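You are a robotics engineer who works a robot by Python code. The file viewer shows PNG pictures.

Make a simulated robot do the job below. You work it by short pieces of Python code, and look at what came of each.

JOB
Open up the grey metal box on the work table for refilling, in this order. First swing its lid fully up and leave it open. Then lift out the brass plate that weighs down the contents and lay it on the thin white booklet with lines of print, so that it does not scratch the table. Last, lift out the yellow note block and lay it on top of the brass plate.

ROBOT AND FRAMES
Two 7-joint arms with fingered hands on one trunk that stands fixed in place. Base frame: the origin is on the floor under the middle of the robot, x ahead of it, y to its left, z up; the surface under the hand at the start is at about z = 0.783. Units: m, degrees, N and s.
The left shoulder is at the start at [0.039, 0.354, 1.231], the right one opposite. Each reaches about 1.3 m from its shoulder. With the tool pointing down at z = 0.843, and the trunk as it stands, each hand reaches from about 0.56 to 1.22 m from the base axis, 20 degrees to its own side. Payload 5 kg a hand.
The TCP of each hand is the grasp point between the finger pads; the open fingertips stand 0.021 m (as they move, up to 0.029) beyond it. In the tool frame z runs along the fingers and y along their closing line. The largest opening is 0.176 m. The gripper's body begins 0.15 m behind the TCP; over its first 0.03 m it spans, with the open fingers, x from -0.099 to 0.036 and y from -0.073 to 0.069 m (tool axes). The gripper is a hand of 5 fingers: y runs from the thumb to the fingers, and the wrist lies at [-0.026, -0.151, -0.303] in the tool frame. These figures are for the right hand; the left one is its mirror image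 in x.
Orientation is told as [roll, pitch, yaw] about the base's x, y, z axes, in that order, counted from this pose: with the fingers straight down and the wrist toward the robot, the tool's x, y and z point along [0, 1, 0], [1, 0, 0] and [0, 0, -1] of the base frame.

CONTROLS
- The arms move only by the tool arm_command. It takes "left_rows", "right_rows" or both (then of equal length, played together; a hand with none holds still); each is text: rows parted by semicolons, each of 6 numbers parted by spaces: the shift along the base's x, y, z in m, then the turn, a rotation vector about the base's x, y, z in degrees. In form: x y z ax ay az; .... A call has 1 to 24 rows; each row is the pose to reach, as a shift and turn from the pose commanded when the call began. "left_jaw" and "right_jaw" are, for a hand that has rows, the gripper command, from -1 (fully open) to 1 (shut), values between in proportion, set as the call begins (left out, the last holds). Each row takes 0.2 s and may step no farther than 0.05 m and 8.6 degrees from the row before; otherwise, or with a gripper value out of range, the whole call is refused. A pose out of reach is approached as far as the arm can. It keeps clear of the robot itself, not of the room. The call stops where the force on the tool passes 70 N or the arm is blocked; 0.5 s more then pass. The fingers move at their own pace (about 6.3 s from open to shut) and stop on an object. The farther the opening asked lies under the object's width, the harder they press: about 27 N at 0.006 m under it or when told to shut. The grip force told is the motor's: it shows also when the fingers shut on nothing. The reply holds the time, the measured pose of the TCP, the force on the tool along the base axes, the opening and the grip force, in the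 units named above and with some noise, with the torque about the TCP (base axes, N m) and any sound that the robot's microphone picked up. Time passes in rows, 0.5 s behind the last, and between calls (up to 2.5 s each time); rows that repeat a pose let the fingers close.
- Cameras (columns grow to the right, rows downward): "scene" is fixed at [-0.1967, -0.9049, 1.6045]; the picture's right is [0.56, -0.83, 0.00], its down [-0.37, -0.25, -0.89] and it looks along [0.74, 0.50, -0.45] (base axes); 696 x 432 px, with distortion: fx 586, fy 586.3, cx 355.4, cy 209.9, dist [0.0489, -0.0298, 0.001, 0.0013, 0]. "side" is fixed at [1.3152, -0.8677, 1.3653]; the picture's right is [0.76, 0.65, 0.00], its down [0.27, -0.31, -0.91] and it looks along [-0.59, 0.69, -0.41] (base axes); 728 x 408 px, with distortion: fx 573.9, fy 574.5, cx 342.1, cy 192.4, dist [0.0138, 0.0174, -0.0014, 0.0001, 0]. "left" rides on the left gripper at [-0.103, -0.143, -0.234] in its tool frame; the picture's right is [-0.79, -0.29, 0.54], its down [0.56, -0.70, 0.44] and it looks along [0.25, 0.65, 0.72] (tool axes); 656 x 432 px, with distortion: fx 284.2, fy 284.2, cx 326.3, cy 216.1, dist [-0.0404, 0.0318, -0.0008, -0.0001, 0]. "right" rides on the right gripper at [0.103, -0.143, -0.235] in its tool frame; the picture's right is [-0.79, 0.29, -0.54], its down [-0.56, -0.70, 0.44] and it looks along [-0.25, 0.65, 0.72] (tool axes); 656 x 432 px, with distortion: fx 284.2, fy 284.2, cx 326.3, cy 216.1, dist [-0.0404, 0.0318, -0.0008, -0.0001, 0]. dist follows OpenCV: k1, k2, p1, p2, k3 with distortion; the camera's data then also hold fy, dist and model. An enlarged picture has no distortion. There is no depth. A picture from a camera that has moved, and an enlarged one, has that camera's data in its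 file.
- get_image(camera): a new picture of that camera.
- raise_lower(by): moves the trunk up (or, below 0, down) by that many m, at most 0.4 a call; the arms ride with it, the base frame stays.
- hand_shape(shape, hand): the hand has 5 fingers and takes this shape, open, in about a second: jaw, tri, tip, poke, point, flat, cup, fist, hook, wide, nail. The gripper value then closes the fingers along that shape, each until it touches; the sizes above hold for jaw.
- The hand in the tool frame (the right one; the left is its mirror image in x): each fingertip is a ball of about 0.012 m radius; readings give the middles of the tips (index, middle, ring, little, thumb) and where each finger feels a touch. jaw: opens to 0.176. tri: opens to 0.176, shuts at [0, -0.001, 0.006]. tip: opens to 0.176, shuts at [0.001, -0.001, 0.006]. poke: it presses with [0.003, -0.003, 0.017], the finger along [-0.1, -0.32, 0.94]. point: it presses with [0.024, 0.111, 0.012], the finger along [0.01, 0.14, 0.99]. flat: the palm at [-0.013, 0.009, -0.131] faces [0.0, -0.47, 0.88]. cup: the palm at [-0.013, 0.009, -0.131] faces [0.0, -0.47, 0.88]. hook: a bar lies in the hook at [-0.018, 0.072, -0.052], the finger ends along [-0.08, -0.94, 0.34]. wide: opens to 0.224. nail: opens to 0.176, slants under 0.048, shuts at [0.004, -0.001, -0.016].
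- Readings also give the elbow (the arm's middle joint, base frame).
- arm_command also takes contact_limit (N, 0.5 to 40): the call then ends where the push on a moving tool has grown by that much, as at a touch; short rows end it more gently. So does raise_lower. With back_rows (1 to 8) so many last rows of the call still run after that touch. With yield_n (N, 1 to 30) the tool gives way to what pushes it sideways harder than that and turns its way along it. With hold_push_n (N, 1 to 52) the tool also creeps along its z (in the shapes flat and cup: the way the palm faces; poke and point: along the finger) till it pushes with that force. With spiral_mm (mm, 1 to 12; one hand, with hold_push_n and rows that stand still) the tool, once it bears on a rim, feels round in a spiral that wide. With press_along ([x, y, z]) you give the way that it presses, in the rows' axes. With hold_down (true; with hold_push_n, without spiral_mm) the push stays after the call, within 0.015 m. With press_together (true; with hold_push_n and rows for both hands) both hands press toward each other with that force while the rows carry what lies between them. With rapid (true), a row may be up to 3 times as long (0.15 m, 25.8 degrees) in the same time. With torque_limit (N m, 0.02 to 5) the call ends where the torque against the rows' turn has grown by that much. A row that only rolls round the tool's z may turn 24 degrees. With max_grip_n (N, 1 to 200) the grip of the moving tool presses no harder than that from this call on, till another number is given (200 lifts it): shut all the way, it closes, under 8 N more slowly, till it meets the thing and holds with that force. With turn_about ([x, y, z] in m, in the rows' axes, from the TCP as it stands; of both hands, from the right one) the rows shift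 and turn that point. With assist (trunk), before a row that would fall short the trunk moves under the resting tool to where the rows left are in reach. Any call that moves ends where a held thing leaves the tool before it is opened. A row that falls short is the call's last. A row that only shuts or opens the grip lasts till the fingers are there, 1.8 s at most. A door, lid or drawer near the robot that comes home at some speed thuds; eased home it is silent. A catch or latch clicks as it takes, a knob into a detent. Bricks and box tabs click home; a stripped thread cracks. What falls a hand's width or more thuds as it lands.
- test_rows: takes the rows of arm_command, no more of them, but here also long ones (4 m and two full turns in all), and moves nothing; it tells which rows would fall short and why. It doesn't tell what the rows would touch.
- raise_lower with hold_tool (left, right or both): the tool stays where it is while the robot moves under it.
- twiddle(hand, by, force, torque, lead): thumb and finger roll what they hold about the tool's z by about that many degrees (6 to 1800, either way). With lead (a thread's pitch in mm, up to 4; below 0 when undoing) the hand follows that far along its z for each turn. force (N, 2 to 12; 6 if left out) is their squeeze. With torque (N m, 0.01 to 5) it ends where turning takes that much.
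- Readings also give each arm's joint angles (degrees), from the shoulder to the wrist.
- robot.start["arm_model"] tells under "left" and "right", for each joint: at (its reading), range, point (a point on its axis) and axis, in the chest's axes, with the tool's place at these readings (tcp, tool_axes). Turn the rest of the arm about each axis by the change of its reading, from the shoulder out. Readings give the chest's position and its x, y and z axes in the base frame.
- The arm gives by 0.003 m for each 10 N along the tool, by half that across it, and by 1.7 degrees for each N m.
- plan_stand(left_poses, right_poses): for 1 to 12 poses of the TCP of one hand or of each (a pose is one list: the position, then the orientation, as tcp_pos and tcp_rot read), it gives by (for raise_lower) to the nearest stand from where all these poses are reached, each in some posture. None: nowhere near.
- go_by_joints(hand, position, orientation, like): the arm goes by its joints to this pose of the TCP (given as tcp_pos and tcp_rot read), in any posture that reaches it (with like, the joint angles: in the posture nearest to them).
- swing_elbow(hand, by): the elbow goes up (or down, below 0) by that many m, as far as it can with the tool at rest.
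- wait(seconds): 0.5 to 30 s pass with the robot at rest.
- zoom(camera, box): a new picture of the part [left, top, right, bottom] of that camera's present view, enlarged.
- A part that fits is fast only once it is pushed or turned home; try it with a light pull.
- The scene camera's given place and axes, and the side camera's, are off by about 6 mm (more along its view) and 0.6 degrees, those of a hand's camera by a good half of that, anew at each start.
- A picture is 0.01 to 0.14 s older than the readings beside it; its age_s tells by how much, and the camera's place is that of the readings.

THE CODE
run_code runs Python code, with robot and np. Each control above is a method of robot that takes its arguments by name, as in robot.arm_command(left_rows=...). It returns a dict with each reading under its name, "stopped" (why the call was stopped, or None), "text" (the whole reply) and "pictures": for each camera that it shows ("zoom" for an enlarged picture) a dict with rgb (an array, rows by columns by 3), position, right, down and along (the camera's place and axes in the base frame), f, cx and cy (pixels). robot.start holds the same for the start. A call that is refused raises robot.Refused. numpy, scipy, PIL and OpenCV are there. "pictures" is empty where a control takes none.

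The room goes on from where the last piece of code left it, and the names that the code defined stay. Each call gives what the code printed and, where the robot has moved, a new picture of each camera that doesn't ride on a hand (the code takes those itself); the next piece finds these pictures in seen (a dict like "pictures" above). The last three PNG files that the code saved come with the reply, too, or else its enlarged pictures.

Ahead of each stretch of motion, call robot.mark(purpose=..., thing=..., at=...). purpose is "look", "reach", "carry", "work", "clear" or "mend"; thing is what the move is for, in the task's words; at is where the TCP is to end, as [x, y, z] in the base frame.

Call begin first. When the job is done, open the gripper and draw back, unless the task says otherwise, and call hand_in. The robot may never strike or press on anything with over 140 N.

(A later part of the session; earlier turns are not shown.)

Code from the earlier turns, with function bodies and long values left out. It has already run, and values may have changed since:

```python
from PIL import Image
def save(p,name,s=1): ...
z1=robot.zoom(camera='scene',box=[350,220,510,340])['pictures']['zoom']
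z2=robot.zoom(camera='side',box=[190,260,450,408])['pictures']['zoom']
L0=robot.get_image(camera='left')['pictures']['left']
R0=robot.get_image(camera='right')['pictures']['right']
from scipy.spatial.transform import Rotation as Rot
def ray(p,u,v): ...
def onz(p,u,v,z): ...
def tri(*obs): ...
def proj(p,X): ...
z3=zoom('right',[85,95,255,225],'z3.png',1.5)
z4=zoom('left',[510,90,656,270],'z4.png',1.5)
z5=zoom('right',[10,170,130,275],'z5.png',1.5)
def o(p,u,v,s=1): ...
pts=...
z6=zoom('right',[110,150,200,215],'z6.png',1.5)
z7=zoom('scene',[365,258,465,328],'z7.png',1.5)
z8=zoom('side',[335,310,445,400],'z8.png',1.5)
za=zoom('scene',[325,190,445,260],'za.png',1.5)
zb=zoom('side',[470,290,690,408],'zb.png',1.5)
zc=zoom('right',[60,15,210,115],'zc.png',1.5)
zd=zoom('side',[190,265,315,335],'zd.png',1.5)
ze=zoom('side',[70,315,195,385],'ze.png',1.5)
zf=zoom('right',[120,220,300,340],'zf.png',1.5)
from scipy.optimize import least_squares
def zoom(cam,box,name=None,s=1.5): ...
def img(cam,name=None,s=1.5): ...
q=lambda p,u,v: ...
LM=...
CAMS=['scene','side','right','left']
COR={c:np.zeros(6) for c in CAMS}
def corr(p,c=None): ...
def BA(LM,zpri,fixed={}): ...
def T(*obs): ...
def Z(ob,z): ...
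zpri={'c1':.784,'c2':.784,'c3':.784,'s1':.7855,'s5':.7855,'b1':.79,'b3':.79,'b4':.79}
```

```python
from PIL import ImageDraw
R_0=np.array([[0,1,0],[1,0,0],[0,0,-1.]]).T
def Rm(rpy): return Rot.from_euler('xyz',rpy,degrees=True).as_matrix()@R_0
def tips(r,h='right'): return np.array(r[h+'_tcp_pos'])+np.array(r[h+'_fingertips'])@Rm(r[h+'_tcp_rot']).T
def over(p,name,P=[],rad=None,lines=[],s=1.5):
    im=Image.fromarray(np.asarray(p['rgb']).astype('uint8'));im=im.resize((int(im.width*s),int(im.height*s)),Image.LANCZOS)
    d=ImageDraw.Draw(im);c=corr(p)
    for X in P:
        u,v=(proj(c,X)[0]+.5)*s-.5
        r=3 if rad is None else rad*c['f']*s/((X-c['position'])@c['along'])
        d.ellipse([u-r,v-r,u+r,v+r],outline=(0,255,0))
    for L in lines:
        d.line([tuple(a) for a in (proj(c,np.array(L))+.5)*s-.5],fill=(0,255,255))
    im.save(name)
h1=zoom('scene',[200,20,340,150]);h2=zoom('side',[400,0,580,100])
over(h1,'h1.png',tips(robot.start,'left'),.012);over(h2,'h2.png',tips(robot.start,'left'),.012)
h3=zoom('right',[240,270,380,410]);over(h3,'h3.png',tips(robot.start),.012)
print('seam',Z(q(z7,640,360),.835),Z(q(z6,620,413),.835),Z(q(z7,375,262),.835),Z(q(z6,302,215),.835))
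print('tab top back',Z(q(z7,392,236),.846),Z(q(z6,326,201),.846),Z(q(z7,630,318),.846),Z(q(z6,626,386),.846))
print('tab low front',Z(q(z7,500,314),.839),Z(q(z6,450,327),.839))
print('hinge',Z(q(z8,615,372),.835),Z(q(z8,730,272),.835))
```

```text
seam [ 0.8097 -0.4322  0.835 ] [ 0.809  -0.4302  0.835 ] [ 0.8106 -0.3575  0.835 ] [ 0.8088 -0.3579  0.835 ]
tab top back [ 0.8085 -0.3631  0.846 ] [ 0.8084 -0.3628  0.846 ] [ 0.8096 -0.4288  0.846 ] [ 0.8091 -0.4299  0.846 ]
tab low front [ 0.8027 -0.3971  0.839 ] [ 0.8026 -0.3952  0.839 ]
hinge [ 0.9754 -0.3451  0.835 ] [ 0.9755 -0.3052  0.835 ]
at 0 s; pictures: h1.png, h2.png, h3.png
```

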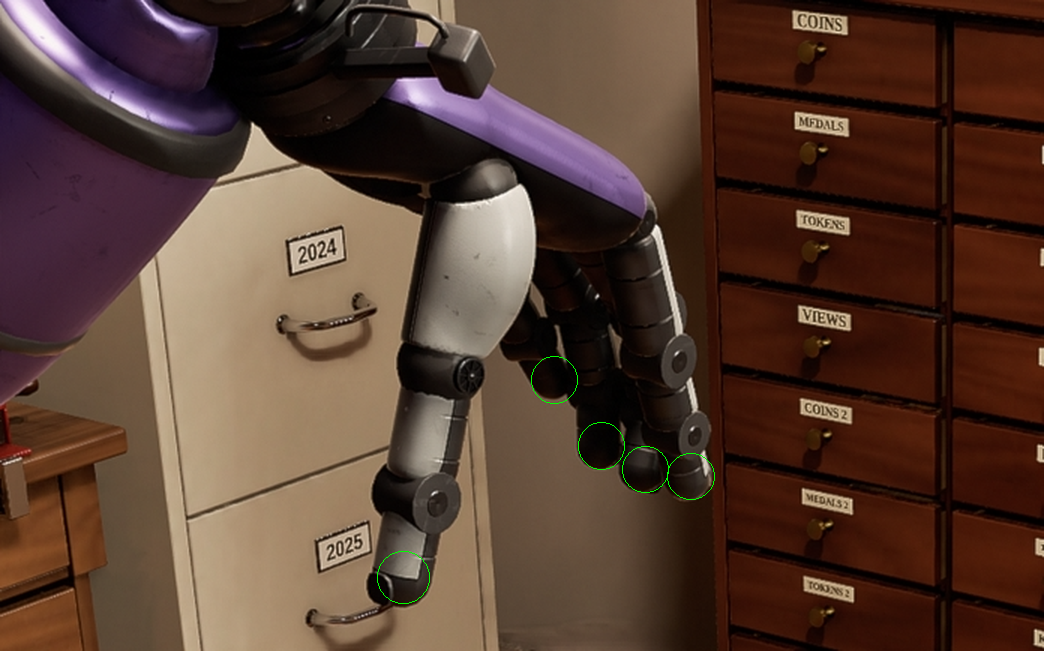

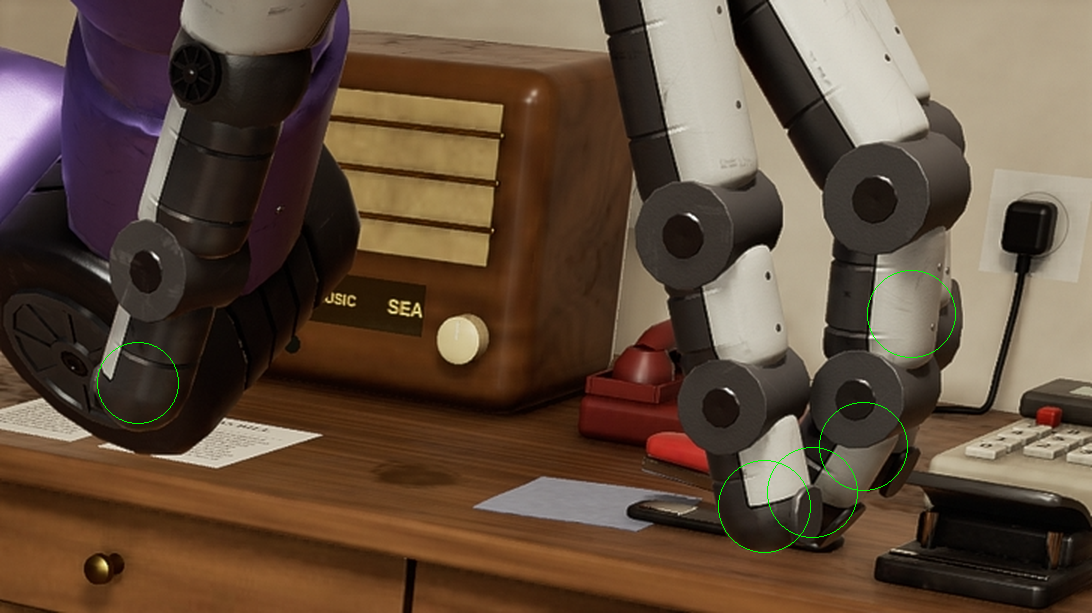

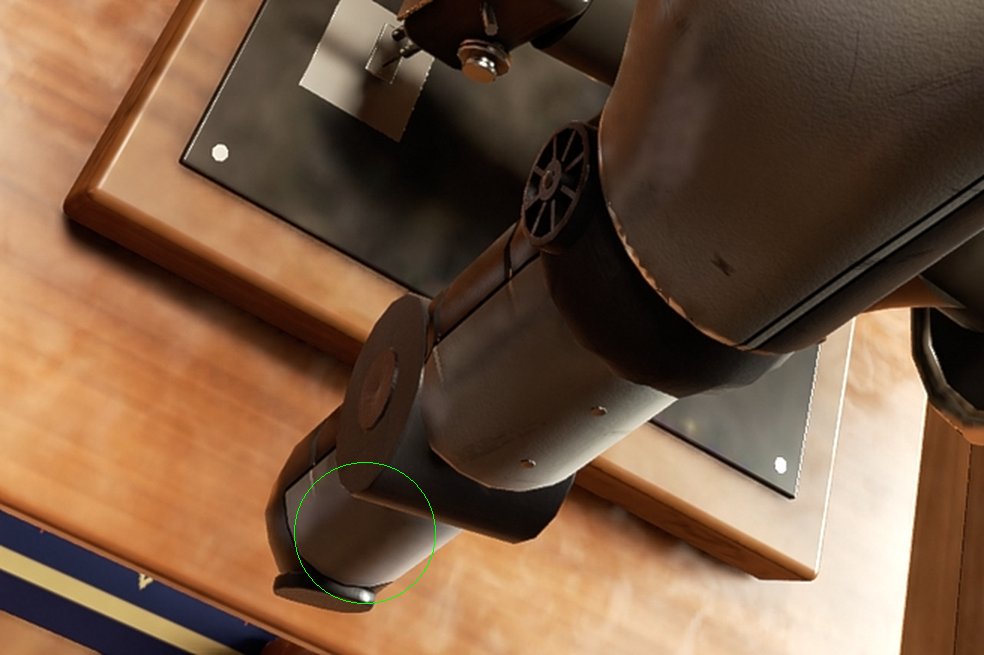

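```python
last=robot.start
def cur(): return np.array(last['right_tcp_pos']),Rm(last['right_tcp_rot'])
def rows(poses,base=None):
    p0,r0=base or cur()
    return '; '.join(' '.join('%.5f'%a for a in list(p-p0)+list(np.degrees(Rot.from_matrix(r@r0.T).as_rotvec()))) for p,r in poses)
def show(r):
    print('stopped',r['stopped'],'t',r['time'])
    for l in r['text'].split('\n'):
        if not l.startswith(('left_','chest','trunk','time')): print('  ',l)
def go(poses,**k):
    global last
    last=robot.arm_command(right_rows=rows(poses),**k);show(last);return last
def ease(n):
    t=np.arange(1,n+1)/n
    v=np.minimum(1,np.minimum(t-.5/n,1-t+.5/n)/.25);return np.cumsum(v)/v.sum()
def bez(P,s):
    P=[np.array(a,float) for a in P]
    while len(P)>1: P=[(1-s)*a+s*b for a,b in zip(P,P[1:])]
    return P[0]
def path(ctrl,r1,n,base=None,rs=(0,1)):
    p0,r0=base or cur();rv=Rot.from_matrix(r1@r0.T).as_rotvec()
    return [(bez([p0]+list(ctrl),s),Rot.from_rotvec(rv*np.clip((s-rs[0])/(rs[1]-rs[0]),0,1)).as_matrix()@r0) for s in ease(n)]
def steps(P):
    P=[cur()]+P
    return max(np.linalg.norm(a[0]-b[0]) for a,b in zip(P,P[1:])),max(np.degrees(Rot.from_matrix(a[1]@b[1].T).magnitude()) for a,b in zip(P,P[1:]))
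Ra=Rm([0,-56,0]);th=np.array([0,-.039,.007])
pa=np.array([.775,-.419,.823])-Ra@th
P=path([[.66,-.45,1.15],pa+[-.05,0,.08],pa],Ra,20)
print(pa,steps(P))
H=np.array([.9755,-.419,.835])
def lid(phi,u,w):
    a=np.radians(phi);return H+u*np.array([-np.cos(a),0,np.sin(a)])+w*np.array([np.sin(a),0,np.cos(a)])
Q=[]
for phi in (0,20,40,60,80,100,115):
    r=Rm([0,-min(56,95-phi),0]);Q.append((lid(phi,.155,-.013)-r@th,r))
print(robot.test_rows(right_rows=rows(P[1::2]+Q))['text'])
print('edge',Z(q(zd,150,105),.783),Z(q(ze,200,175),.783))
print('wrist',pa+Ra@[-.026,-.151,-.303],'cam',pa+Ra@[.103,-.143,-.235])
```

```text
[ 0.791  -0.419   0.8592] (np.float64(0.04047277498533572), np.float64(3.7266824045840203))
right hand would fall short: row 11, 16, 17 (row 11: joint 1, 2 at its end (1 is at the shoulder); short by 0.033 m and 0.0 degrees; no clear posture reaches the last pose from here; it does with the tool turned by [20.0, -21.0, -7.0] degrees about the base axes; with assist the robot looks for a place from which the rows are in reach)
right fingertips at the last pose, as now bent (base frame): [[1.158, -0.408, 0.934], [1.158, -0.438, 0.933], [1.161, -0.467, 0.94], [1.169, -0.494, 0.971], [0.97, -0.419, 1.005]]
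edge [ 0.5388 -0.3381  0.783 ] [ 0.5411 -0.5586  0.783 ]
wrist [ 0.4554 -0.445   0.9035] cam [ 0.5162 -0.316   0.8721]
at 0 s; pictures: scene, side
```

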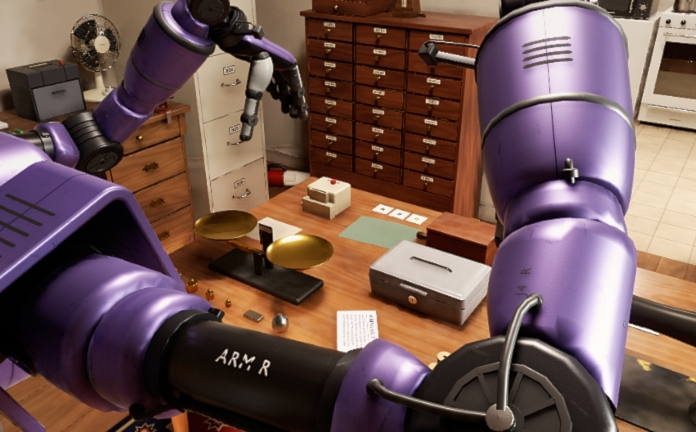

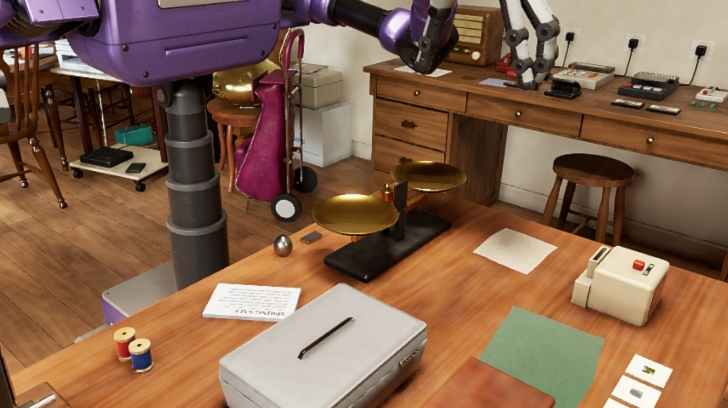

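```python
M=robot.start['arm_model']['right']
CP=np.array(robot.start['chest position']);CA=np.array(robot.start['chest axes']).T
def fk(qd,M=M):
    Tm=np.eye(4);ps=[]
    for i in range(7):
        pt=np.array(M['point'][i]);ax=np.array(M['axis'][i]);ax/=np.linalg.norm(ax)
        ps.append(CP+CA@(Tm[:3,:3]@pt+Tm[:3,3]))
        r=Rot.from_rotvec(ax*np.radians(qd[i]-M['at'][i])).as_matrix()
        A=np.eye(4);A[:3,:3]=r;A[:3,3]=pt-r@pt;Tm=Tm@A
    return CP+CA@(Tm[:3,:3]@np.array(M['tcp'])+Tm[:3,3]),CA@Tm[:3,:3]@np.array(M['tool_axes']).T,np.array(ps)
print(fk(M['at']))
def ik(p,r,q0,M=M,w=1e-4):
    lo,hi=np.array(M['range']).T
    def f(x):
        a,b,_=fk(x,M);return np.r_[(a-p),.3*Rot.from_matrix(b@r.T).as_rotvec(),w*.1*(x-q0)]
    s=least_squares(f,np.clip(q0,lo+.1,hi-.1),bounds=(lo,hi));return s.x,np.linalg.norm(s.fun[:6])
qq=np.array(M['at'])
for p,r in P[1::2]+Q:
    qq,e=ik(p,r,qq);print(p,qq.round(0),round(e,4),fk(qq)[2][3],fk(qq)[2][5])
for name,S in [('P',P),('P+Q0',P+Q[:1]),('Q5',P[1::2]+Q[1:6]),('Q6',Q[6:])]:
    print(name,robot.test_rows(right_rows=rows(S))['text'])
```

```text
(array([ 0.5929, -0.6846,  1.2191]), array([[-0.0036,  0.9999,  0.0153],
       [ 1.    ,  0.0036, -0.0029],
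       [-0.0029,  0.0153, -0.9999]]), array([[ 0.0391, -0.2693,  1.2317],
       [ 0.0392, -0.3551,  1.2317],
       [ 0.033 , -0.5037,  1.2493],
       [ 0.0503, -0.8495,  1.3091],
       [ 0.1809, -0.8279,  1.3837],
       [ 0.4377, -0.7106,  1.5195],
       [ 0.4715, -0.7105,  1.4761]]))
[ 0.6143 -0.6655  1.2052] [ 17. 101.  13. 112.  94. -74.  25.] 0.0 [ 0.0515 -0.844   1.3386] [ 0.4553 -0.6911  1.5035]
[ 0.6272 -0.6157  1.1862] [ 16. 100.  13. 119.  88. -69.  33.] 0.0 [ 0.0554 -0.8455  1.3305] [ 0.4454 -0.6413  1.4713]
[ 0.6494 -0.5511  1.1471] [ 10. 100.  13. 128.  75. -61.  47.] 0.0 [ 0.0659 -0.8454  1.329 ] [ 0.4339 -0.5769  1.4076]
[ 0.6745 -0.4999  1.0971] [ -4. 102.  17. 135.  54. -54.  66.] 0.0 [ 0.0897 -0.8418  1.3373] [ 0.427  -0.5259  1.3275]
[ 0.7005 -0.4637  1.0422] [-23. 105.  23. 139.  26. -52.  88.] 0.0 [ 0.1346 -0.834   1.3415] [ 0.4253 -0.4897  1.2384]
[ 0.7266 -0.44    0.9861] [-43. 110.  28. 138.  -0. -58. 107.] 0.0 [ 0.1965 -0.8195  1.3324] [ 0.4282 -0.4661  1.145 ]
[ 0.7517 -0.4262  0.933 ] [-59. 116.  32. 134. -20. -67. 121.] 0.0 [ 0.262  -0.797   1.3065] [ 0.4353 -0.4524  1.0518]
[ 0.774  -0.4203  0.889 ] [-66. 127.  25. 127. -31. -79. 136.] 0.0 [ 0.3437 -0.7455  1.3054] [ 0.4453 -0.4465  0.9678]
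[ 0.7869 -0.4191  0.8659] [-66. 143.  12. 123. -29. -93. 152.] 0.0 [ 0.4334 -0.6457  1.335 ] [ 0.4531 -0.4453  0.9189]
[ 0.791  -0.419   0.8592] [-66. 147.  10. 121. -28. -95. 156.] 0.0056 [ 0.4489 -0.6215  1.3398] [ 0.4566 -0.4484  0.9113]
[ 0.8365 -0.419   0.8582] [-66. 147.  12. 116. -27. -89. 156.] 0.0082 [ 0.4496 -0.6202  1.3404] [ 0.5018 -0.4498  0.9139]
[ 0.8414 -0.419   0.912 ] [-61. 146.  12. 119. -25. -88. 155.] 0.0 [ 0.4355 -0.6243  1.3766] [ 0.5063 -0.4453  0.9563]
[ 0.865  -0.419   0.9606] [-54. 146.  12. 120. -22. -82. 155.] 0.0 [ 0.4161 -0.6245  1.4211] [ 0.5307 -0.4453  1.0108]
[ 0.9147 -0.419   0.9908] [-42. 147.  15. 113.  -2. -46. 145.] 0.0 [ 0.3686 -0.619   1.5007] [ 0.6177 -0.4453  1.1523]
[ 0.9716 -0.419   1.0022] [-45. 147.  27.  93.  59. -24.  87.] 0.0 [ 0.3842 -0.613   1.4866] [ 0.7478 -0.4453  1.2555]
[ 1.0291 -0.419   0.9935] [-66. 147.  60.  62.  98. -51.  30.] 0.0114 [ 0.456  -0.6002  1.361 ] [ 0.8899 -0.4508  1.3056]
[ 1.0683 -0.419   0.9742] [-66. 147.  57.  59. 107. -53.  24.] 0.0923 [ 0.456  -0.6009  1.3597] [ 0.8983 -0.48    1.301 ]
P every row is in reach
right fingertips at the last pose, as now bent (base frame): [[0.85, -0.408, 0.939], [0.85, -0.438, 0.938], [0.845, -0.467, 0.943], [0.817, -0.494, 0.958], [0.736, -0.419, 0.773]]
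P+Q0 right hand would fall short: row 21 (row 21: joint 1, 2 at its end (1 is at the shoulder); short by 0.024 m and 0.0 degrees; another posture of the arm reaches the last pose; with assist the robot looks for a place from which the rows are in reach)
right fingertips at the last pose, as now bent (base frame): [[0.895, -0.408, 0.938], [0.896, -0.438, 0.937], [0.891, -0.467, 0.942], [0.863, -0.494, 0.957], [0.782, -0.419, 0.772]]
Q5 right hand would fall short: row 15 (row 15: joint 1, 2 at its end (1 is at the shoulder); short by 0.005 m and 2.0 degrees; another posture of the arm reaches the last pose; with assist the robot looks for a place from which the rows are in reach)
right fingertips at the last pose, as now bent (base frame): [[1.126, -0.408, 0.979], [1.126, -0.438, 0.978], [1.128, -0.467, 0.985], [1.128, -0.494, 1.017], [0.926, -0.419, 0.998]]
Q6 right hand would fall short: row 1 (row 1: joint 1, 2 at its end (1 is at the shoulder); short by 0.121 m and 4.0 degrees; no clear posture reaches the last pose from here; it does with the tool turned by [20.0, -21.0, -7.0] degrees about the base axes; with assist the robot looks for a place from which the rows are in reach)
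right fingertips at the last pose, as now bent (base frame): [[1.158, -0.408, 0.934], [1.158, -0.438, 0.933], [1.161, -0.467, 0.94], [1.169, -0.494, 0.971], [0.97, -0.419, 1.005]]
at 0 s; pictures: scene, side
```

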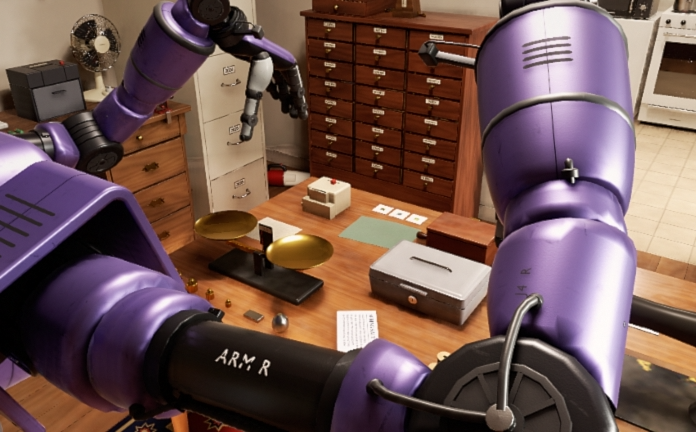

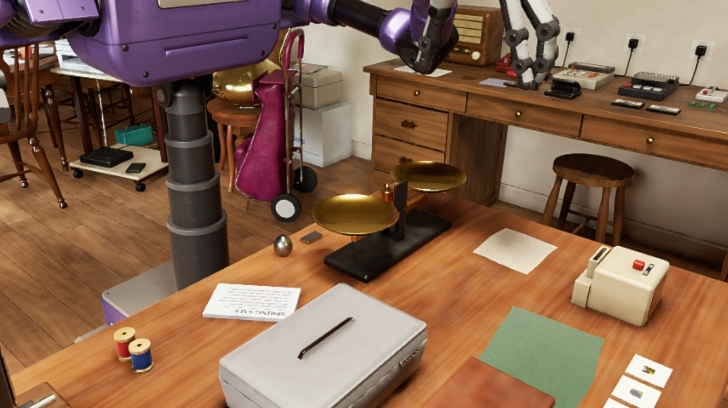

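```python
CA=Rot.from_euler('y',0.88,degrees=True).as_matrix()@np.array(robot.start['chest axes']).T
print(fk(M['at'])[0])
pm=np.array([.73,-.45,1.04]);Rmid=Rm([0,-35,0])
for q0 in ([0,60,10,125,60,-30,60],[0,70,10,125,60,-30,60],[0,50,0,125,60,-30,60]):
    qm,e=ik(pm,Rmid,np.array(q0,float));print('MID',qm.round(0),e,fk(qm)[2][3])
    for s in (.25,.5,.75):
        a,b,c=fk(np.array(M['at'])*(1-s)+s*qm);print('   via',a,Rot.from_matrix(b@R_0.T).as_euler('xyz',degrees=True).round(0))
    qq=qm
    for p,r in P[11::2]+Q:
        qq,e=ik(p,r,qq);print(p,qq.round(0),round(e,4),fk(qq)[2][3],fk(qq)[2][5])
```

```text
[ 0.5927 -0.6846  1.2106]
MID [ 23.  59. -10. 138.  22. -68.  49.] 3.3609207720049046e-06 [ 0.1534 -0.7813  0.9953]
   via [ 0.6403 -0.674   1.1189] [-4. -5. -2.]
   via [ 0.6833 -0.6274  1.0552] [ -5. -12.  -2.]
   via [ 0.7161 -0.5491  1.0271] [ -4. -23.  -1.]
[ 0.7266 -0.44    0.9861] [ 16.  57. -11. 138.  14. -64.  50.] 0.0 [ 0.129 -0.769  0.965] [ 0.4282 -0.4661  1.145 ]
[ 0.7517 -0.4262  0.933 ] [  9.  49. -13. 134.  -3. -53.  52.] 0.0 [ 0.0946 -0.7251  0.8991] [ 0.4353 -0.4524  1.0518]
[ 0.774  -0.4203  0.889 ] [  3.  40. -12. 127. -18. -39.  54.] 0.0 [ 0.0599 -0.6686  0.842 ] [ 0.4453 -0.4465  0.9678]
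[ 0.7869 -0.4191  0.8659] [  0.  33. -10. 123. -27. -30.  56.] 0.0 [ 0.0406 -0.6223  0.8084] [ 0.4531 -0.4453  0.9189]
[ 0.791  -0.419   0.8592] [ -0.  31.  -9. 121. -30. -27.  57.] 0.0 [ 0.0351 -0.6047  0.7978] [ 0.4559 -0.4453  0.9035]
[ 0.8365 -0.419   0.8582] [  6.  30. -11. 116. -29. -26.  56.] 0.0 [ 0.0789 -0.6004  0.7971] [ 0.5014 -0.4453  0.9025]
[ 0.8414 -0.419   0.912 ] [  9.  34. -13. 119. -23. -32.  54.] 0.0 [ 0.1058 -0.6311  0.8194] [ 0.5063 -0.4453  0.9563]
[ 0.865  -0.419   0.9606] [ 17.  38. -15. 120. -16. -38.  52.] 0.0 [ 0.1524 -0.654   0.8465] [ 0.5307 -0.4453  1.0108]
[ 0.9147 -0.419   0.9908] [ 39.  41. -23. 113.  15. -62.  37.] 0.0 [ 0.2819 -0.6707  0.9283] [ 0.6177 -0.4453  1.1523]
[ 0.9716 -0.419   1.0022] [ 58.  33. -27.  93.  30. -79.  25.] 0.0 [ 0.4003 -0.6146  1.002 ] [ 0.7478 -0.4453  1.2555]
[ 1.0291 -0.419   0.9935] [ 76.  22. -31.  58.  35. -88.  12.] 0.0 [ 0.4949 -0.5224  1.1098] [ 0.9053 -0.4453  1.308 ]
[ 1.0683 -0.419   0.9742] [ 96.   7. -32.   9.  33. -78.  -2.] 0.0234 [ 0.5362 -0.4003  1.2704] [ 0.9951 -0.442   1.3062]
MID [ 24.  61. -12. 138.  22. -68.  51.] 3.5664039293422238e-06 [ 0.1521 -0.789   1.0091]
   via [ 0.6403 -0.6755  1.1199] [-4. -5. -3.]
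   via [ 0.6834 -0.6299  1.0567] [ -5. -12.  -3.]
   via [ 0.7163 -0.5514  1.0283] [ -4. -23.  -1.]
[ 0.7266 -0.44    0.9861] [ 17.  59. -13. 138.  14. -64.  53.] 0.0 [ 0.1297 -0.7775  0.9788] [ 0.4282 -0.4661  1.145 ]
[ 0.7517 -0.4262  0.933 ] [  9.  51. -14. 134.  -4. -53.  55.] 0.0 [ 0.0976 -0.7351  0.9112] [ 0.4353 -0.4524  1.0518]
[ 0.774  -0.4203  0.889 ] [  3.  42. -13. 127. -20. -40.  57.] 0.0 [ 0.0637 -0.6802  0.8519] [ 0.4453 -0.4465  0.9678]
[ 0.7869 -0.4191  0.8659] [  1.  35. -11. 123. -29. -31.  59.] 0.0 [ 0.044  -0.6347  0.8165] [ 0.4531 -0.4453  0.9189]
[ 0.791  -0.419   0.8592] [  0.  32. -10. 121. -32. -28.  60.] 0.0 [ 0.0382 -0.6171  0.8052] [ 0.4559 -0.4453  0.9035]
[ 0.8365 -0.419   0.8582] [  6.  32. -12. 116. -31. -27.  60.] 0.0 [ 0.0816 -0.6121  0.8042] [ 0.5014 -0.4453  0.9025]
[ 0.8414 -0.419   0.912 ] [ 10.  36. -14. 119. -25. -33.  58.] 0.0 [ 0.1085 -0.6427  0.8279] [ 0.5063 -0.4453  0.9563]
[ 0.865  -0.419   0.9606] [ 17.  40. -17. 120. -17. -39.  55.] 0.0 [ 0.1546 -0.6648  0.8557] [ 0.5307 -0.4453  1.0108]
[ 0.9147 -0.419   0.9908] [ 40.  42. -25. 113.  15. -61.  39.] 0.0 [ 0.2819 -0.6793  0.9375] [ 0.6177 -0.4453  1.1523]
[ 0.9716 -0.419   1.0022] [ 59.  34. -29.  93.  31. -79.  26.] 0.0 [ 0.3993 -0.6214  1.0081] [ 0.7478 -0.4453  1.2555]
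[ 1.0291 -0.419   0.9935] [ 77.  22. -32.  58.  36. -87.  13.] 0.0 [ 0.4942 -0.5264  1.1128] [ 0.9053 -0.4453  1.308 ]
[ 1.0683 -0.419   0.9742] [ 96.   8. -34.   9.  35. -78.  -2.] 0.0234 [ 0.5362 -0.4003  1.2704] [ 0.9951 -0.442   1.3062]
MID [ 23.  59. -10. 138.  22. -68.  49.] 2.9409886794648098e-06 [ 0.1537 -0.7794  0.9922]
   via [ 0.6403 -0.6737  1.1186] [-4. -5. -2.]
   via [ 0.6833 -0.6268  1.0549] [ -5. -12.  -2.]
   via [ 0.7161 -0.5485  1.0269] [ -4. -23.  -1.]
[ 0.7266 -0.44    0.9861] [ 16.  56. -11. 138.  14. -65.  50.] 0.0 [ 0.1289 -0.7671  0.9619] [ 0.4282 -0.4661  1.145 ]
[ 0.7517 -0.4262  0.933 ] [  8.  48. -13. 134.  -3. -53.  51.] 0.0 [ 0.094  -0.7228  0.8965] [ 0.4353 -0.4524  1.0518]
[ 0.774  -0.4203  0.889 ] [  3.  39. -12. 127. -18. -39.  54.] 0.0 [ 0.0591 -0.666   0.8399] [ 0.4453 -0.4465  0.9678]
[ 0.7869 -0.4191  0.8659] [  0.  33. -10. 123. -27. -30.  55.] 0.0 [ 0.0399 -0.6196  0.8067] [ 0.4531 -0.4453  0.9189]
[ 0.791  -0.419   0.8592] [ -0.  30.  -9. 121. -29. -27.  56.] 0.0 [ 0.0345 -0.602   0.7963] [ 0.4559 -0.4453  0.9035]
[ 0.8365 -0.419   0.8582] [  6.  30. -11. 116. -28. -26.  55.] 0.0 [ 0.0783 -0.5979  0.7957] [ 0.5014 -0.4453  0.9025]
[ 0.8414 -0.419   0.912 ] [  9.  34. -12. 119. -23. -32.  54.] 0.0 [ 0.1052 -0.6286  0.8177] [ 0.5063 -0.4453  0.9563]
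[ 0.865  -0.419   0.9606] [ 16.  38. -15. 120. -15. -38.  51.] 0.0 [ 0.152  -0.6516  0.8444] [ 0.5307 -0.4453  1.0108]
[ 0.9147 -0.419   0.9908] [ 39.  41. -23. 113.  15. -62.  36.] 0.0 [ 0.282  -0.6687  0.9263] [ 0.6177 -0.4453  1.1523]
[ 0.9716 -0.419   1.0022] [ 58.  33. -27.  93.  30. -79.  24.] 0.0 [ 0.4006 -0.6131  1.0006] [ 0.7478 -0.4453  1.2555]
[ 1.0291 -0.419   0.9935] [ 76.  22. -31.  58.  35. -88.  12.] 0.0 [ 0.4951 -0.5215  1.1091] [ 0.9053 -0.4453  1.308 ]
[ 1.0683 -0.419   0.9742] [ 96.   7. -32.   9.  33. -78.  -3.] 0.0234 [ 0.5362 -0.4003  1.2704] [ 0.9951 -0.442   1.3062]
at 0 s; pictures: none, as the robot has not moved
```

```python
print('needle',Z(q(zf,915,340),.825),'base corners',Z(q(zf,535,512),.783),Z(q(zf,822,43),.82))
for z in (.9,.95,1.0,1.05): print(z,Z(q(R0,480,368),z),Z(q(R0,468,405),z),Z(q(R0,505,382),z))
S0=img('scene');D0=img('side')
for z in (.9,.95,1.0): print('arm',Z(o(S0,640,298),z))
print('pan R',T(o(S0,299,250),o(D0,356,212)),'ball',T(o(S0,280,322),o(D0,283,245)))
print('pan edge',Z(o(D0,312,212),.89),Z(o(D0,400,212),.89))
pm=np.array([.72,-.46,1.10]);Rmid=Rm([0,-28,0])
qm,e=ik(pm,Rmid,np.array([20,66,-10,130,40,-70,50.]));print('MID',qm.round(0),e,fk(qm)[2][3])
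for s in (.25,.5,.75):
    a,b,c=fk(np.array(M['at'])*(1-s)+s*qm);print('   via',a,Rot.from_matrix(b@R_0.T).as_euler('xyz',degrees=True).round(0))
```

```text
needle [ 0.7762 -0.7709  0.825 ] base corners [ 0.6488 -0.6678  0.783 ] [ 0.8858 -0.6686  0.82  ]
0.9 [ 0.8703 -0.7853  0.9   ] [ 0.7987 -0.7894  0.9   ] [ 0.8751 -0.8365  0.9   ]
0.95 [ 0.8332 -0.7665  0.95  ] [ 0.7683 -0.7702  0.95  ] [ 0.8376 -0.8129  0.95  ]
1.0 [ 0.7962 -0.7477  1.    ] [ 0.7378 -0.751   1.    ] [ 0.8001 -0.7894  1.    ]
1.05 [ 0.7592 -0.7288  1.05  ] [ 0.7074 -0.7318  1.05  ] [ 0.7626 -0.7659  1.05  ]
arm [ 0.9653 -0.8337  0.9   ]
arm [ 0.8825 -0.8388  0.95  ]
arm [ 0.7997 -0.8439  1.    ]
pan R (array([ 0.7223, -0.134 ,  0.902 ]), array([0., 0.])) ball (array([ 0.583 , -0.1871,  0.8035]), array([0.0004, 0.0004]))
pan edge [ 0.6463 -0.17    0.89  ] [ 0.768  -0.0604  0.89  ]
MID [ 39.  62. -13. 136.  39. -79.  46.] 1.185901399575706e-06 [ 0.2008 -0.7935  1.0521]
   via [ 0.6246 -0.6687  1.1433] [-2. -4. -2.]
   via [ 0.661  -0.6234  1.0992] [ -3. -10.  -2.]
   via [ 0.6959 -0.5519  1.0837] [ -2. -18.  -1.]
at 0 s; pictures: none, as the robot has not moved
```

```python
Ra=Rm([0,-56,0]);th=np.array([0,-.039,.007])
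pa=np.array([.772,-.419,.824])-Ra@th
robot.mark(purpose='reach',thing='lid of the grey metal box',at=list(map(float,pa)))
last=robot.go_by_joints(hand='right',position=list(map(float,pm)),orientation=[0,-28,0],like=list(map(float,qm)));show(last)
P=path([[.745,-.425,1.0],pa+[-.035,0,.06],pa],Ra,20)
t=robot.test_rows(right_rows=rows(P[1::2]+Q[:6]))['text'];print(t,steps(P))
if last['stopped'] is None and t.startswith('every'):
    go(P,right_jaw=1-2*.05/.176)
    print(tips(last))
    R1=img('right','r.png')
```

```text
stopped None t 3.7
   right_tcp_pos: [0.719, -0.4618, 1.0999]
   right_tcp_rot: [0.0, -27.9, 0.1]
   right_ft_force: [-0.6, 0.2, 0.6]
   right_ft_torque: [0.0, -0.07, 0.0]
   right_finger_gap: 0.1759
   right_finger_force: 0.1
   right_shape: jaw
   right_fingertips: [[0.0111, 0.0999, 0.0062], [-0.0189, 0.1001, 0.007], [-0.0483, 0.1006, 0.0004], [-0.0749, 0.0969, -0.0317], [0.0, -0.1006, 0.0036]]
   right_joint angles: [44.0, 73.3, -22.9, 137.8, 40.9, -72.2, 55.3]
   right_elbow: [0.167, -0.8266, 1.132]
every row is in reach
right fingertips at the last pose, as now bent (base frame): [[1.129, -0.406, 0.979], [1.129, -0.436, 0.978], [1.131, -0.465, 0.985], [1.13, -0.492, 1.017], [0.929, -0.417, 0.998]] (np.float64(0.019506045948301545), np.float64(1.8733449569639786))
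stopped None t 7.8
   right_tcp_pos: [0.7871, -0.4176, 0.8606]
   right_tcp_rot: [-0.2, -56.1, -0.1]
   right_ft_force: [-0.1, 0.4, 0.7]
   right_ft_torque: [-0.01, 0.04, -0.05]
   right_finger_gap: 0.048
   right_finger_force: 0.2
   right_shape: jaw
   right_fingertips: [[0.0095, 0.0367, 0.0078], [-0.0187, 0.0376, 0.0069], [-0.0475, 0.0388, -0.0004], [-0.0732, 0.0416, -0.0208], [0.0004, -0.0382, 0.0045]]
   right_joint angles: [4.7, 49.7, -25.4, 123.6, -45.9, -41.1, 86.4]
   right_elbow: [0.075, -0.7261, 0.8966]
   right joints allow a turn about the tool's z of: [140.0, -70.0]
[[ 0.8141 -0.4082  0.8867]
 [ 0.8137 -0.4364  0.888 ]
 [ 0.8082 -0.4651  0.8931]
 [ 0.7927 -0.4907  0.9069]
 [ 0.7695 -0.4172  0.8264]]
at 8 s; pictures: scene, side, r.png
```

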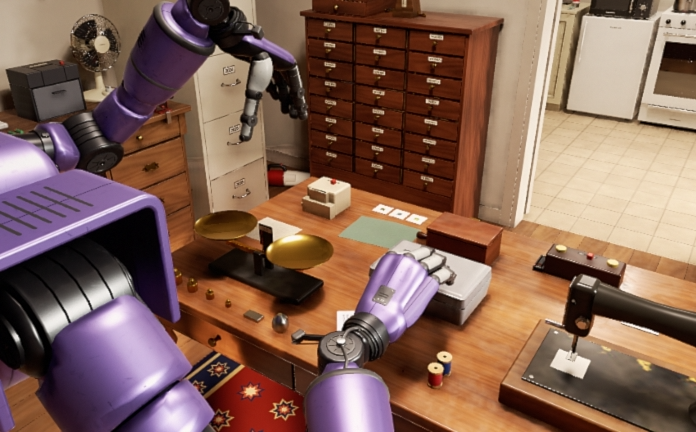

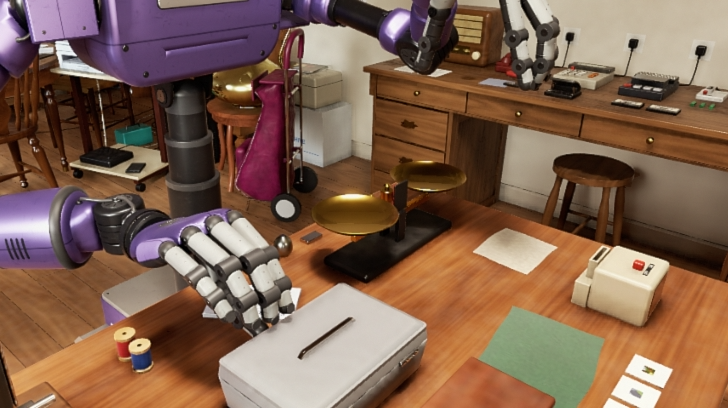

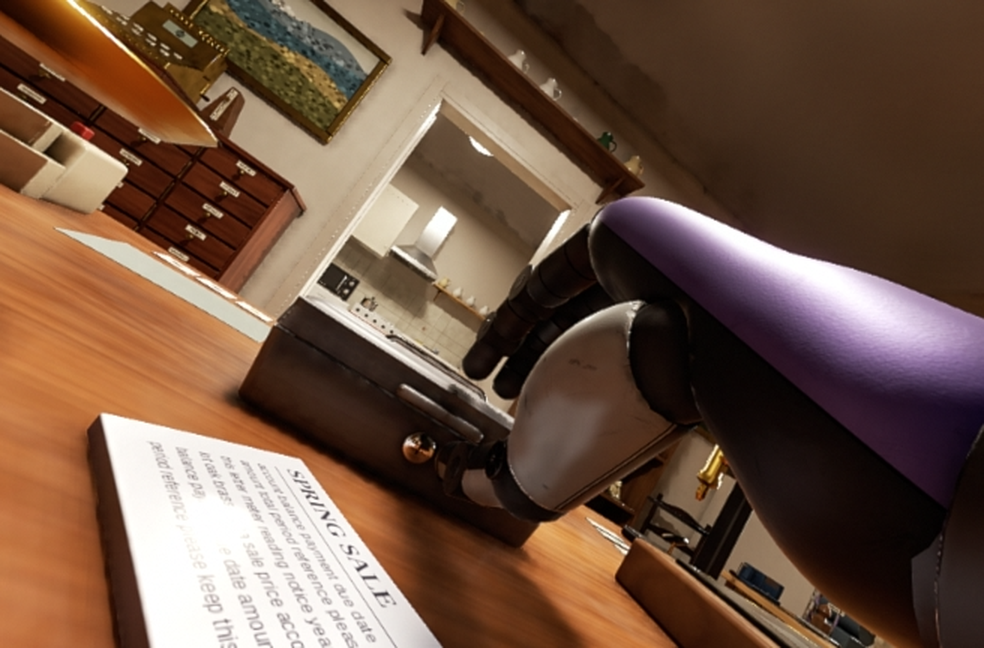

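```python
k1=zoom('right',[250,235,380,345],'k1.png')
over(k1,'k1o.png',tips(last),.0135,lines=[[[.802,-.361,.838],[.802,-.431,.838],[.802,-.431,.846],[.802,-.361,.846],[.802,-.361,.838],[.809,-.361,.838]],[[.809,-.28,.835],[.809,-.51,.835]],[[.804,-.3964,.81],[.804,-.3964,.8208]]])
```

```text
at 8 s; pictures: k1.png, k1o.png
```

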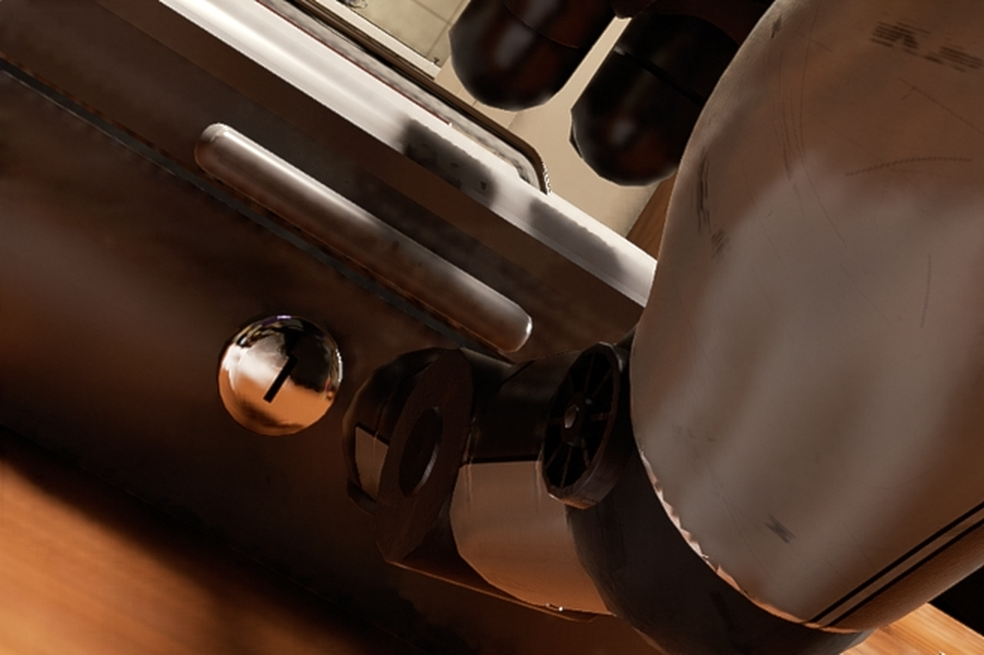

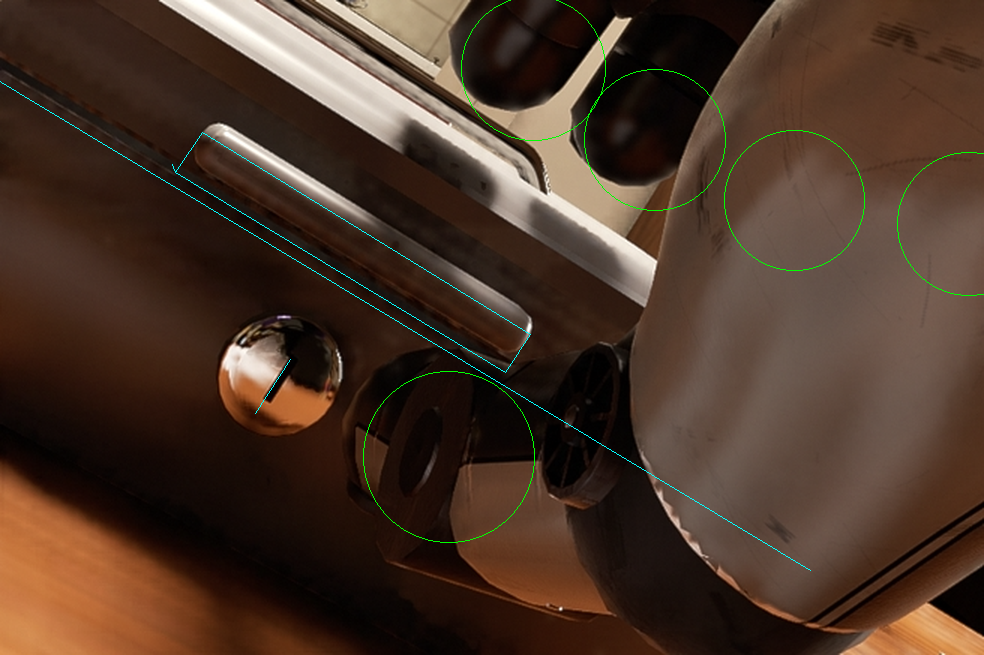

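```python
th=np.array(last['right_fingertips'][4])
t0=tips(last)[4]
tg=[[.776,-.419,.825],[.783,-.4205,.824],[.789,-.421,.8235],[.792,-.421,.8235],[.794,-.421,.8235],[.7955,-.421,.8235],[.7965,-.421,.8235]]
robot.mark(purpose='reach',thing='lid of the grey metal box',at=list(map(float,tg[-1]-Ra@th)))
go([(np.array(t)-Ra@th,Ra) for t in tg],contact_limit=2.5)
print(tips(last))
k2=zoom('right',[240,235,370,345],'k1.png')
```

```text
stopped stopped in row 7 (right hand): the force on the tool changed by as much as was asked; the commanded pose now lies on the row's line, as far along as the tool got t 9.8
   right_tcp_pos: [0.813, -0.4207, 0.8571]
   right_tcp_rot: [-0.3, -55.8, 0.6]
   right_ft_force: [-1.4, -0.7, 0.7]
   right_ft_torque: [0.01, 0.07, 0.01]
   right_finger_gap: 0.0491
   right_finger_force: 0.1
   right_shape: jaw
   right_fingertips: [[0.0095, 0.0367, 0.0078], [-0.0187, 0.0376, 0.0069], [-0.0475, 0.0388, -0.0004], [-0.0732, 0.0416, -0.0208], [-0.0005, -0.0397, 0.0043]]
   right_touch: [-, -, -, -, [0.0, -0.0311, 0.0151]]
   right_joint angles: [7.7, 49.3, -26.3, 120.6, -44.4, -39.2, 86.3]
   right_elbow: [0.0911, -0.7221, 0.8942]
   right joints allow a turn about the tool's z of: [140.0, -70.0]
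   stopped in row 7 (right hand): the force on the tool changed by as much as was asked; the commanded pose now lies on the row's line, as far along as the tool got
[[ 0.84   -0.411   0.883 ]
 [ 0.84   -0.4392  0.8844]
 [ 0.8348 -0.468   0.8896]
 [ 0.8196 -0.4937  0.9034]
 [ 0.7942 -0.4214  0.8218]]
at 10 s; pictures: scene, side, k1.png
```

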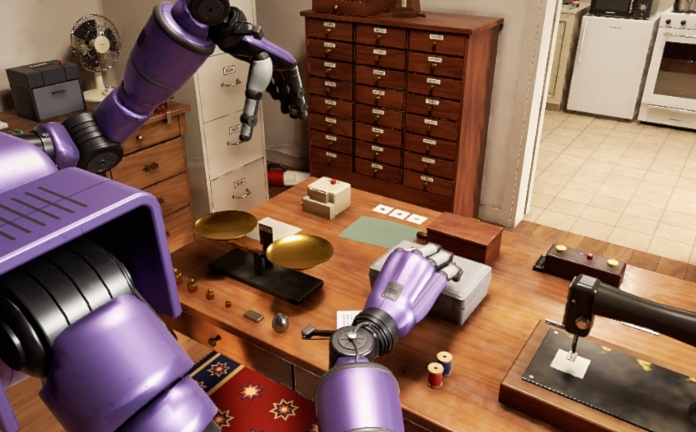

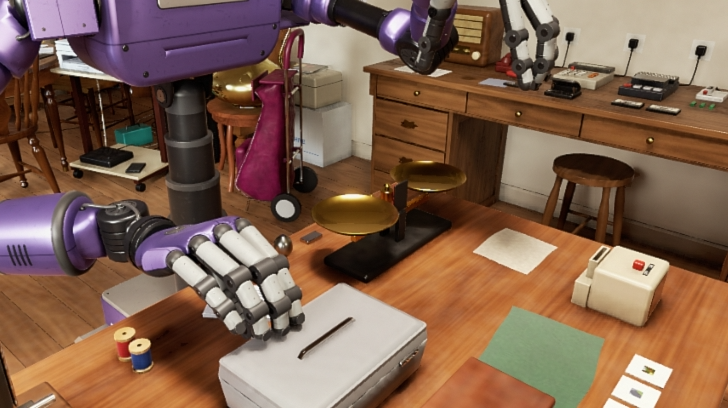

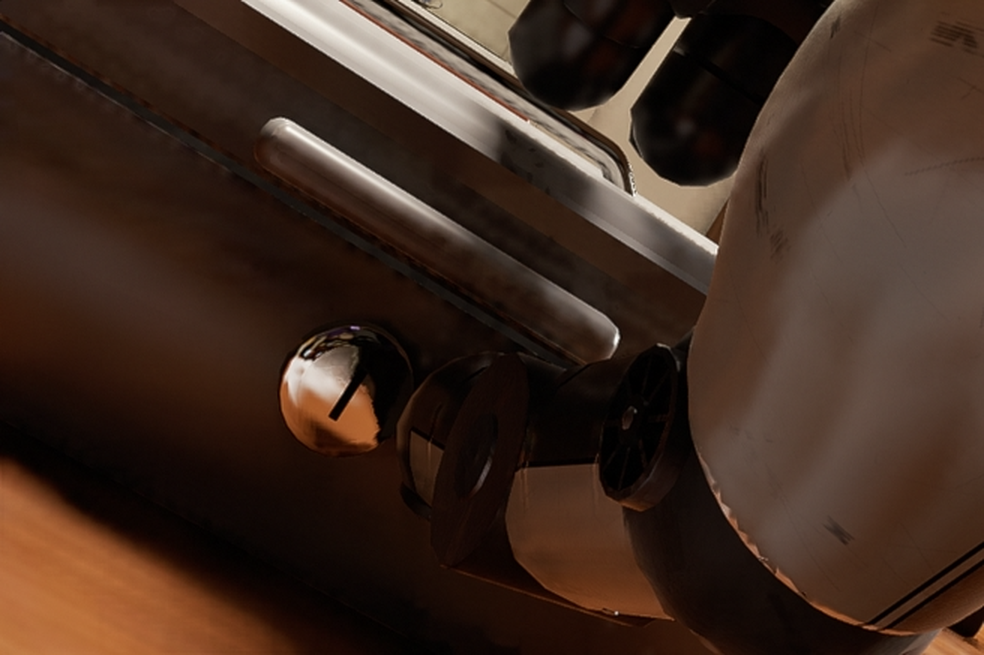

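```python
H=np.array([.9755,-.4205,.835])
def lp(phi,u,w,pitch,th_=None):
    r=Rm([0,pitch,0]);return (lid(phi,u,w)-r@(th if th_ is None else th_),r)
S=[lp(ph,np.interp(ph,[0,4,12,28],[.1805,.1803,.177,.172]),np.interp(ph,[0,28],[-.0075,-.0095]),-56) for ph in (-.5,1,2.5,4,6,8,10.5,13,16,19,22,25,28)]
robot.mark(purpose='work',thing='lid of the grey metal box',at=list(map(float,lp(100,.147,-.005,0)[0])))
go(S,contact_limit=10)
print(tips(last))
k2=zoom('right',[200,170,400,350],'k1.png')
k3=zoom('side',[190,180,450,408],'k2.png')
```

```text
stopped None t 14.0
   right_tcp_pos: [0.8345, -0.4216, 0.9427]
   right_tcp_rot: [0.2, -56.0, -0.4]
   right_ft_force: [-1.3, 0.3, 0.1]
   right_ft_torque: [0.01, 0.09, 0.04]
   right_finger_gap: 0.0486
   right_finger_force: 0.1
   right_shape: jaw
   right_fingertips: [[0.0095, 0.0367, 0.0078], [-0.0187, 0.0376, 0.0069], [-0.0475, 0.0388, -0.0004], [-0.0732, 0.0416, -0.0208], [-0.0005, -0.0388, 0.0049]]
   right_touch: [-, -, -, -, [-0.0007, -0.027, 0.0058]]
   right_joint angles: [16.0, 52.8, -27.3, 124.5, -31.1, -44.2, 78.5]
   right_elbow: [0.1314, -0.7409, 0.9286]
   right joints allow a turn about the tool's z of: [140.0, -60.0]
[[ 0.8615 -0.4123  0.9688]
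 [ 0.8612 -0.4405  0.97  ]
 [ 0.8557 -0.4693  0.975 ]
 [ 0.8402 -0.4949  0.9887]
 [ 0.8169 -0.422   0.9078]]
at 14 s; pictures: scene, side, k1.png, k2.png
```

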